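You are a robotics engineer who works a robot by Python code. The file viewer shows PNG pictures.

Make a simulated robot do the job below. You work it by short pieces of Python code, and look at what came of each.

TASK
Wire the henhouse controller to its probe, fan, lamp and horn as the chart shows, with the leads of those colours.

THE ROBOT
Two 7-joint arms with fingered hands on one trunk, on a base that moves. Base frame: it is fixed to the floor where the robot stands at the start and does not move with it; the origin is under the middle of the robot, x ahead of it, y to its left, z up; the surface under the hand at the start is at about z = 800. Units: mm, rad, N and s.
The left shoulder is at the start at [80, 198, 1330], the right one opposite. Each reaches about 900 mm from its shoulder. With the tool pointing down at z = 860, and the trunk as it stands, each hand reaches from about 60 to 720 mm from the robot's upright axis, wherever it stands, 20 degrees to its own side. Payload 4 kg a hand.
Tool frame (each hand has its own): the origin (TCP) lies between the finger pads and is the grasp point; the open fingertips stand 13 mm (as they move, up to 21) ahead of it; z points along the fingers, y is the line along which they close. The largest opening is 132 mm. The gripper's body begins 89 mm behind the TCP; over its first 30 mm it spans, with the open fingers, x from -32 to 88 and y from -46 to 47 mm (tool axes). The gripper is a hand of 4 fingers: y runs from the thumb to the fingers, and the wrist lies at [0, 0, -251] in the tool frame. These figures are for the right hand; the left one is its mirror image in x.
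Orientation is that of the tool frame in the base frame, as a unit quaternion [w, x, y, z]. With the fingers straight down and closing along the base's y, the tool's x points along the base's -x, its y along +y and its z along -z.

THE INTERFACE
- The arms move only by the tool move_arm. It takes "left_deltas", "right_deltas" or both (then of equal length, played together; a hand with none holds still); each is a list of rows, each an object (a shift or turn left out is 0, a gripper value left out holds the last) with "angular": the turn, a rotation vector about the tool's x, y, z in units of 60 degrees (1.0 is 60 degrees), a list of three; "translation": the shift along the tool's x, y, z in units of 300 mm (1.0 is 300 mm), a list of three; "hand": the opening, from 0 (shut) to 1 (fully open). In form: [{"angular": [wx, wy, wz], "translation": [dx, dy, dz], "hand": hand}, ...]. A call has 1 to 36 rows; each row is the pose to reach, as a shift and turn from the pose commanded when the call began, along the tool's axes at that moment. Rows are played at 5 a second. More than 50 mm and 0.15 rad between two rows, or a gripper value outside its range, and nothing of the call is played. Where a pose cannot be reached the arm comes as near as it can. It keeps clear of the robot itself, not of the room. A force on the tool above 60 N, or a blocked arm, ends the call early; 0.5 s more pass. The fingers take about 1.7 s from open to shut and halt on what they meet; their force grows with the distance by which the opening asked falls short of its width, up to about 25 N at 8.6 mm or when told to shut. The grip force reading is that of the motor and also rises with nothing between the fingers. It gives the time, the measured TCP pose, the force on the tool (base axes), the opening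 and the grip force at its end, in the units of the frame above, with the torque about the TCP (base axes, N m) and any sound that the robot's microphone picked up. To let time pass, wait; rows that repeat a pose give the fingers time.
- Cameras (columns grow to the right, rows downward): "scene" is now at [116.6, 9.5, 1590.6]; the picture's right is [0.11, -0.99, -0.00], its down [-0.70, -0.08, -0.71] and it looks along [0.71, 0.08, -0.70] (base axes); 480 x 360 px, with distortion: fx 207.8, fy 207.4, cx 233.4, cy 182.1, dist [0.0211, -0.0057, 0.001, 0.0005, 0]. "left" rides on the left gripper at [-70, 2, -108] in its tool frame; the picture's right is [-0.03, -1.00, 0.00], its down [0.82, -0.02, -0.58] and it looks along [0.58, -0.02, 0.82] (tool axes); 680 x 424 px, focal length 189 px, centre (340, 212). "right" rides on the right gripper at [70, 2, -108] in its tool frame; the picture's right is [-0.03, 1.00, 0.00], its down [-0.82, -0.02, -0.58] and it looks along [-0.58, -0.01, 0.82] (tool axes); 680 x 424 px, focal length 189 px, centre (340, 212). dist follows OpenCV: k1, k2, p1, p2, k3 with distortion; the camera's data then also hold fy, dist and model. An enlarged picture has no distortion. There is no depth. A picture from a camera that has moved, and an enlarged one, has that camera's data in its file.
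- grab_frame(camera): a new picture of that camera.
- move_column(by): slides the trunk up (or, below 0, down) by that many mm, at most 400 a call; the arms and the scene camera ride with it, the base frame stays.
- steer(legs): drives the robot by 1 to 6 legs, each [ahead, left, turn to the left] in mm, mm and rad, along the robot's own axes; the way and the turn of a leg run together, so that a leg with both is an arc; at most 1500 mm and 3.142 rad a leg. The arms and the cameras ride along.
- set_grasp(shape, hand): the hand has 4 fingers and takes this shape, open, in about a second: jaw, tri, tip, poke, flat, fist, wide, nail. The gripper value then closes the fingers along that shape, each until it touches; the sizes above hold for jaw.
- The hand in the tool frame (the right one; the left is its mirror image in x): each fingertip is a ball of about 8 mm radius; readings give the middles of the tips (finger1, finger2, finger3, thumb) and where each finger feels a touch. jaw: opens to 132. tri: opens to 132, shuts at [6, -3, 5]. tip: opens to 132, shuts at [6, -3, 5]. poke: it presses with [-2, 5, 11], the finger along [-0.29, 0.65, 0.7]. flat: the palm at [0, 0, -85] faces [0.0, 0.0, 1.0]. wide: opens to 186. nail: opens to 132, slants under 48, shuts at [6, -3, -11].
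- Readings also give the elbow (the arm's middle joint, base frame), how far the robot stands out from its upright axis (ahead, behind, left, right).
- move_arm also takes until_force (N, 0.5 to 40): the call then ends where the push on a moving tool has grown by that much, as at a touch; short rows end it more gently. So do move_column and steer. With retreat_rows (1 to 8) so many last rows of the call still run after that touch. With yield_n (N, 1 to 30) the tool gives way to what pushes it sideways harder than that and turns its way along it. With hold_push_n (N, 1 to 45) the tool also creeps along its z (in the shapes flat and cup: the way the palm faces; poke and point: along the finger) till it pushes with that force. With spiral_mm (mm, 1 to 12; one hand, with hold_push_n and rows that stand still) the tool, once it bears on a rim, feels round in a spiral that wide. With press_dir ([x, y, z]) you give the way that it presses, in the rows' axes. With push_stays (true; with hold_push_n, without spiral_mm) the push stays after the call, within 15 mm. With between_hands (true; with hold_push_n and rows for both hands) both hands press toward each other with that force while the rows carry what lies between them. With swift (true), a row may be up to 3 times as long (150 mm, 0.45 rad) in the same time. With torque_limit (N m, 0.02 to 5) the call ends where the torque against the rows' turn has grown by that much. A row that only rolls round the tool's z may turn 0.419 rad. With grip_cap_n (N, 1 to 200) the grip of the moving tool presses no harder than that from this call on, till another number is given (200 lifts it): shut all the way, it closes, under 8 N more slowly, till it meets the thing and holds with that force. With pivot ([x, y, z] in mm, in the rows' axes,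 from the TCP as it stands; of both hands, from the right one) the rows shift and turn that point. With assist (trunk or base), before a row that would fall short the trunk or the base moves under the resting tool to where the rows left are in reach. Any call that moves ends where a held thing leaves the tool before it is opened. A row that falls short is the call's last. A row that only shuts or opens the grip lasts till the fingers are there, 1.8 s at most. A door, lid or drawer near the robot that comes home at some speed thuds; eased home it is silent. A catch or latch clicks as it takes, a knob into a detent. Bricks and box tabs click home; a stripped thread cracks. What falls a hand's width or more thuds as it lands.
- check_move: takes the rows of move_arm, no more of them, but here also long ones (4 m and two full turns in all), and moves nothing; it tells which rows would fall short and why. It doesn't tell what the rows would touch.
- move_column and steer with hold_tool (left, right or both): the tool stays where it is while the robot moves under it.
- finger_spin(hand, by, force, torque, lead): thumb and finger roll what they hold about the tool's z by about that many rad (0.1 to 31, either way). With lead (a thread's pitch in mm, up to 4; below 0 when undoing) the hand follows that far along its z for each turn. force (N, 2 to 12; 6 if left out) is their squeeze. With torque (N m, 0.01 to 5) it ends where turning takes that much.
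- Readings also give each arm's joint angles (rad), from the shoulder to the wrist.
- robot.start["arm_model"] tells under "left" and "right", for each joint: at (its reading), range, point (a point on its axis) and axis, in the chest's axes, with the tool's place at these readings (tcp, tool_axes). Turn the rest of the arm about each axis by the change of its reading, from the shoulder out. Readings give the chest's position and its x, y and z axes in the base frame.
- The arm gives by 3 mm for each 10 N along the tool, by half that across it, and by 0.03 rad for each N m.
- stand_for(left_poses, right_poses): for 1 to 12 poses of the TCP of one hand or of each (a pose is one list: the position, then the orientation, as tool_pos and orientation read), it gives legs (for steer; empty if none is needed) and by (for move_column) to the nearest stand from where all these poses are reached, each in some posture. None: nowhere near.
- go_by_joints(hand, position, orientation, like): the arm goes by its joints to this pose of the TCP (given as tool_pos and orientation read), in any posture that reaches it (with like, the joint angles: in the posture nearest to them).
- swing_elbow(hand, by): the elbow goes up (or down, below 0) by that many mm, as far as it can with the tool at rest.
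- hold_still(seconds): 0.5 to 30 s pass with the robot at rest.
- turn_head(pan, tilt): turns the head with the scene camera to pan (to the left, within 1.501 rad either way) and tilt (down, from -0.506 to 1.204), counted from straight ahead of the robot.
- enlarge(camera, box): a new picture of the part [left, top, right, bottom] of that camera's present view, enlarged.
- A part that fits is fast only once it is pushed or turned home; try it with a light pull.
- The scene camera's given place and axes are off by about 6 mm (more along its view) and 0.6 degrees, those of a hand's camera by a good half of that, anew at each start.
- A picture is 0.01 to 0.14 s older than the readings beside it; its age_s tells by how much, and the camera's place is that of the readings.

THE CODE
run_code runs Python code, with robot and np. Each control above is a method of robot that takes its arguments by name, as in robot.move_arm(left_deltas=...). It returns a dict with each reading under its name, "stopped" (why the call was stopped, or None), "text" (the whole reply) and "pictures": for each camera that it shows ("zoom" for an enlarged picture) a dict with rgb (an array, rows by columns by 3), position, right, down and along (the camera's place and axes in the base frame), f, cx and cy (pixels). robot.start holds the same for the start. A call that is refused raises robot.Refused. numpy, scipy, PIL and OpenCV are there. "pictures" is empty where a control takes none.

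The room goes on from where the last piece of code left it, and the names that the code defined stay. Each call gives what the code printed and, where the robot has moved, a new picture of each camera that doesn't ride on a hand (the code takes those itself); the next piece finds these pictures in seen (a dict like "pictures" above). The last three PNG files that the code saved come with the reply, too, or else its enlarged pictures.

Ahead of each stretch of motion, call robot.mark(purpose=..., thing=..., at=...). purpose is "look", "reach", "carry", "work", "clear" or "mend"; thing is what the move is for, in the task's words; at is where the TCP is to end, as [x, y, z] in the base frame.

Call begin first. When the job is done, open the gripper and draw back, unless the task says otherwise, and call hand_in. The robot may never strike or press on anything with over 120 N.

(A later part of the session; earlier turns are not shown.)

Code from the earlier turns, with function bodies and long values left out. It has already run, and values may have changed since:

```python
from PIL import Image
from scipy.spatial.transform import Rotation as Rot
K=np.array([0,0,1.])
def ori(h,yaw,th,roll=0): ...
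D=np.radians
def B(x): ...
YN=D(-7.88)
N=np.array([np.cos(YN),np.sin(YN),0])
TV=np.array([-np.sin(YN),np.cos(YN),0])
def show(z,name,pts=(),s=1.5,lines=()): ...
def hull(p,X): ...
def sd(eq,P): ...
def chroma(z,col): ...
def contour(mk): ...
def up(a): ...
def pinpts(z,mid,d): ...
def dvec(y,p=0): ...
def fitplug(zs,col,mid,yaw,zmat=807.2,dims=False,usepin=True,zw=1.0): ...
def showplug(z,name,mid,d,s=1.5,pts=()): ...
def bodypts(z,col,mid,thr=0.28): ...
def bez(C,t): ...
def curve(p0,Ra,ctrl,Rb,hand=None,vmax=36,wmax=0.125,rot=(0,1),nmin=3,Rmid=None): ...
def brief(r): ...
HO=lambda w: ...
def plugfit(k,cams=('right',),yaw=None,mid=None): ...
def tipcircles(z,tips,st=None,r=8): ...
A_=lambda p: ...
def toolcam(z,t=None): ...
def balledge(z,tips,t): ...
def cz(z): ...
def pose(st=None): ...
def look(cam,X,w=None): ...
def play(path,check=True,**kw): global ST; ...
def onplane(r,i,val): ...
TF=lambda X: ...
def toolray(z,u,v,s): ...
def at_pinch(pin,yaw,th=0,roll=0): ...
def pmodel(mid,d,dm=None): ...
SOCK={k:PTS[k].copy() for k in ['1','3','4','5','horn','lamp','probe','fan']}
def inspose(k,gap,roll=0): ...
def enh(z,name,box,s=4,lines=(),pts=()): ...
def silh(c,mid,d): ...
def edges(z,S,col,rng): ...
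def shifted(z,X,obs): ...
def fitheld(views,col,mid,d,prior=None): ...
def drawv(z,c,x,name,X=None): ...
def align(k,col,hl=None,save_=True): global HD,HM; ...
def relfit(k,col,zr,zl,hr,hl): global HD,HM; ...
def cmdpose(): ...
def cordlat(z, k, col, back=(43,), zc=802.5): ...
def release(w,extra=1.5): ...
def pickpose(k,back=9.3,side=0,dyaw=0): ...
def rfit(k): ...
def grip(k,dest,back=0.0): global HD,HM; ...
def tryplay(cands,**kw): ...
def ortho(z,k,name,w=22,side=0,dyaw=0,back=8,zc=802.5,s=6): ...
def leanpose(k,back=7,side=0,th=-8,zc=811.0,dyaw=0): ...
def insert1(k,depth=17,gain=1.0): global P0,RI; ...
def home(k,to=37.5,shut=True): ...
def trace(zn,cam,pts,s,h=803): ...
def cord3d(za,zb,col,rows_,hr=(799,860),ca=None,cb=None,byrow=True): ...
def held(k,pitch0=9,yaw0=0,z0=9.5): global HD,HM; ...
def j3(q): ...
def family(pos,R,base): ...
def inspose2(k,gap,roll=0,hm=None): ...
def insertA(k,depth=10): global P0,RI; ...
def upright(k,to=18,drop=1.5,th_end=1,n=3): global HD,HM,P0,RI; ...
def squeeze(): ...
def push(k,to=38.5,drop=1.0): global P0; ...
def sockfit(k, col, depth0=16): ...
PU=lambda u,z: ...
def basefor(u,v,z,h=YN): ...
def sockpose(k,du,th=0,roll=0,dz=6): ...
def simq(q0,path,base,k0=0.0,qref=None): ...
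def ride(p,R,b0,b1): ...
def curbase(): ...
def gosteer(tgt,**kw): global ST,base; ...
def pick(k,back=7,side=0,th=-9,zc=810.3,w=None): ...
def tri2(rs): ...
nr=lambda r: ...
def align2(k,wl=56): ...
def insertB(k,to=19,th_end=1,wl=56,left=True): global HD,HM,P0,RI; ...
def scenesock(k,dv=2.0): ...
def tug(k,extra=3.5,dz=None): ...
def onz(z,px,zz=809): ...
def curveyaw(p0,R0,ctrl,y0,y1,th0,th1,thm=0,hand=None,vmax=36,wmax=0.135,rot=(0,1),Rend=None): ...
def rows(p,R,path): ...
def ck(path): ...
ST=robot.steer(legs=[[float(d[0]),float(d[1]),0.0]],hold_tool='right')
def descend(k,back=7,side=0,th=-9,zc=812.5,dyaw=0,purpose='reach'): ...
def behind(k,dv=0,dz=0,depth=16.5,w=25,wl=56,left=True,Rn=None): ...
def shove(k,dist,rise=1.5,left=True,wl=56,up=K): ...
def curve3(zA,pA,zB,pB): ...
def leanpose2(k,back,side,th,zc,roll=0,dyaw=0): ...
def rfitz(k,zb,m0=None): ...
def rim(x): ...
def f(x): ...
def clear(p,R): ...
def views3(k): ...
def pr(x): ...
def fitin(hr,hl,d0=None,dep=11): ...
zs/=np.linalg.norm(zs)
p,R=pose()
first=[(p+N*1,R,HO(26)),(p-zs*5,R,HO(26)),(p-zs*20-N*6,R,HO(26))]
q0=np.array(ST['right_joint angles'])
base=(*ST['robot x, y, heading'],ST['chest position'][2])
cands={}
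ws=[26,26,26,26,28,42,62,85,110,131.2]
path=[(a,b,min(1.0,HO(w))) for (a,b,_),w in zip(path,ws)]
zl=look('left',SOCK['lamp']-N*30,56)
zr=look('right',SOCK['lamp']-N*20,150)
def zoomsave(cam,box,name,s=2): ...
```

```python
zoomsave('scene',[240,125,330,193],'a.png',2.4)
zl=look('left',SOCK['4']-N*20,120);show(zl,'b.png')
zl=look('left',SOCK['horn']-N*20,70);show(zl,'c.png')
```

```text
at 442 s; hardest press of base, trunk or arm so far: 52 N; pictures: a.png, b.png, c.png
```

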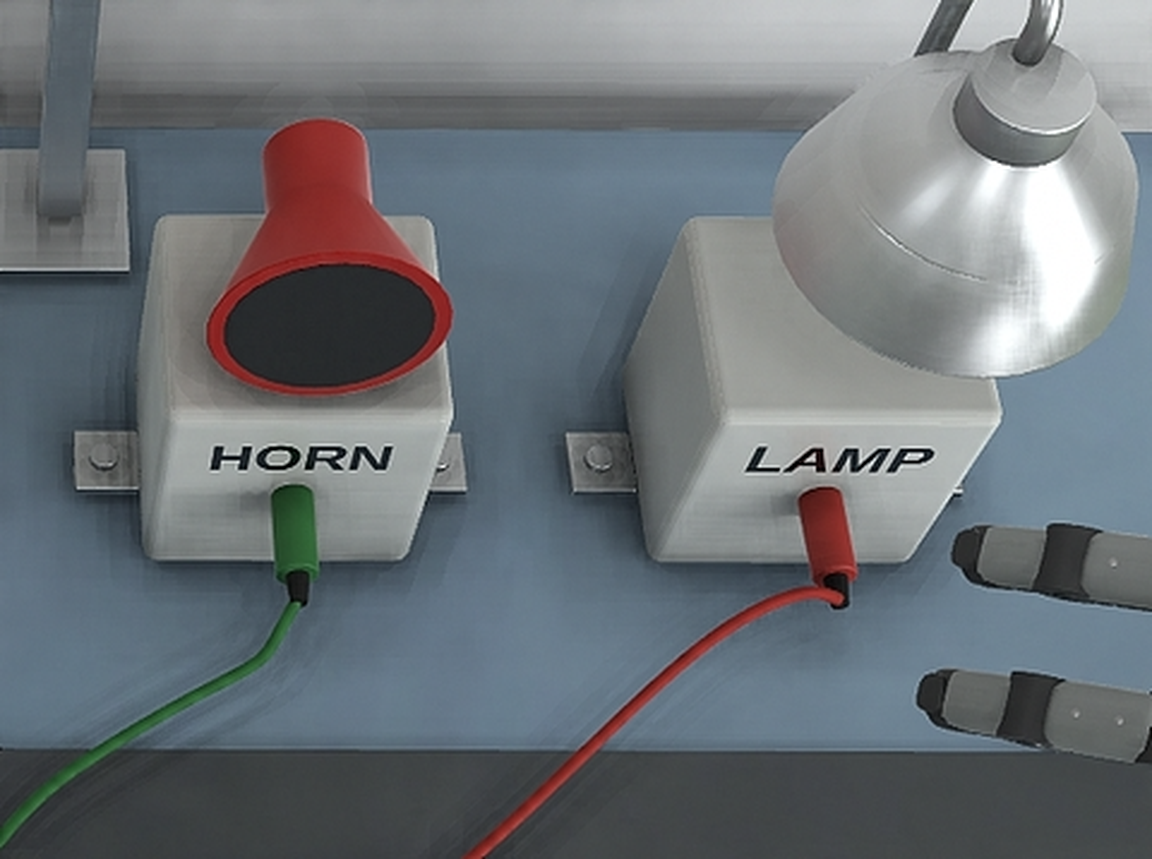

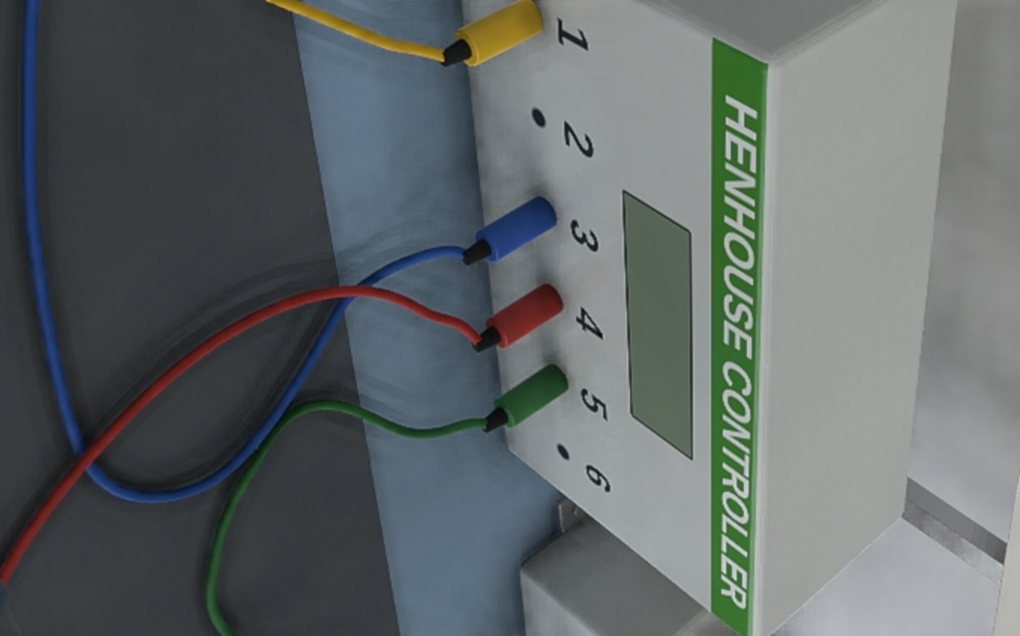

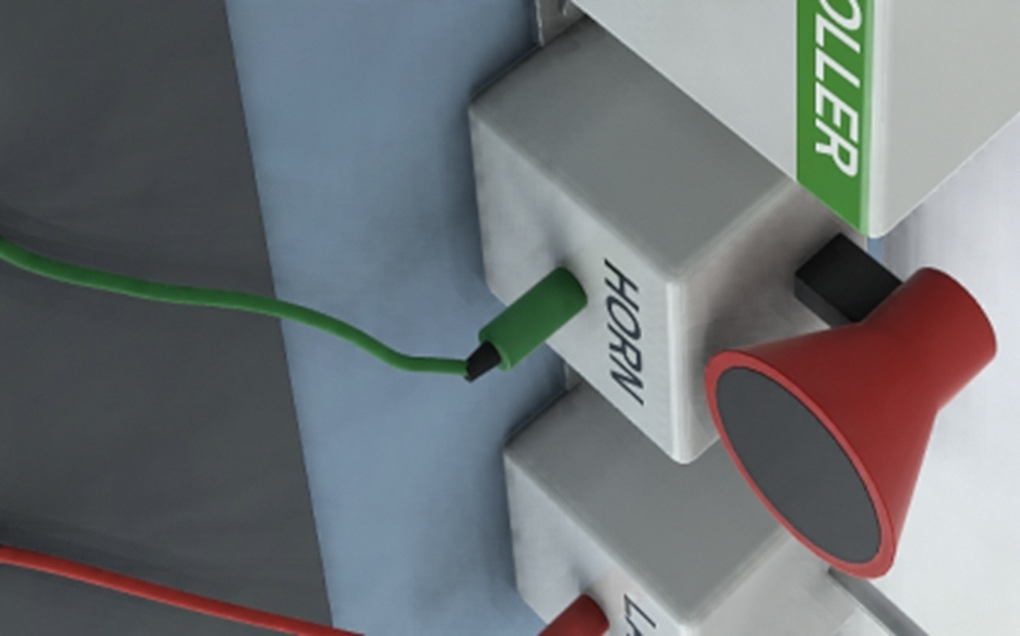

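Request:
hand_in()

```text
Handed in.
```

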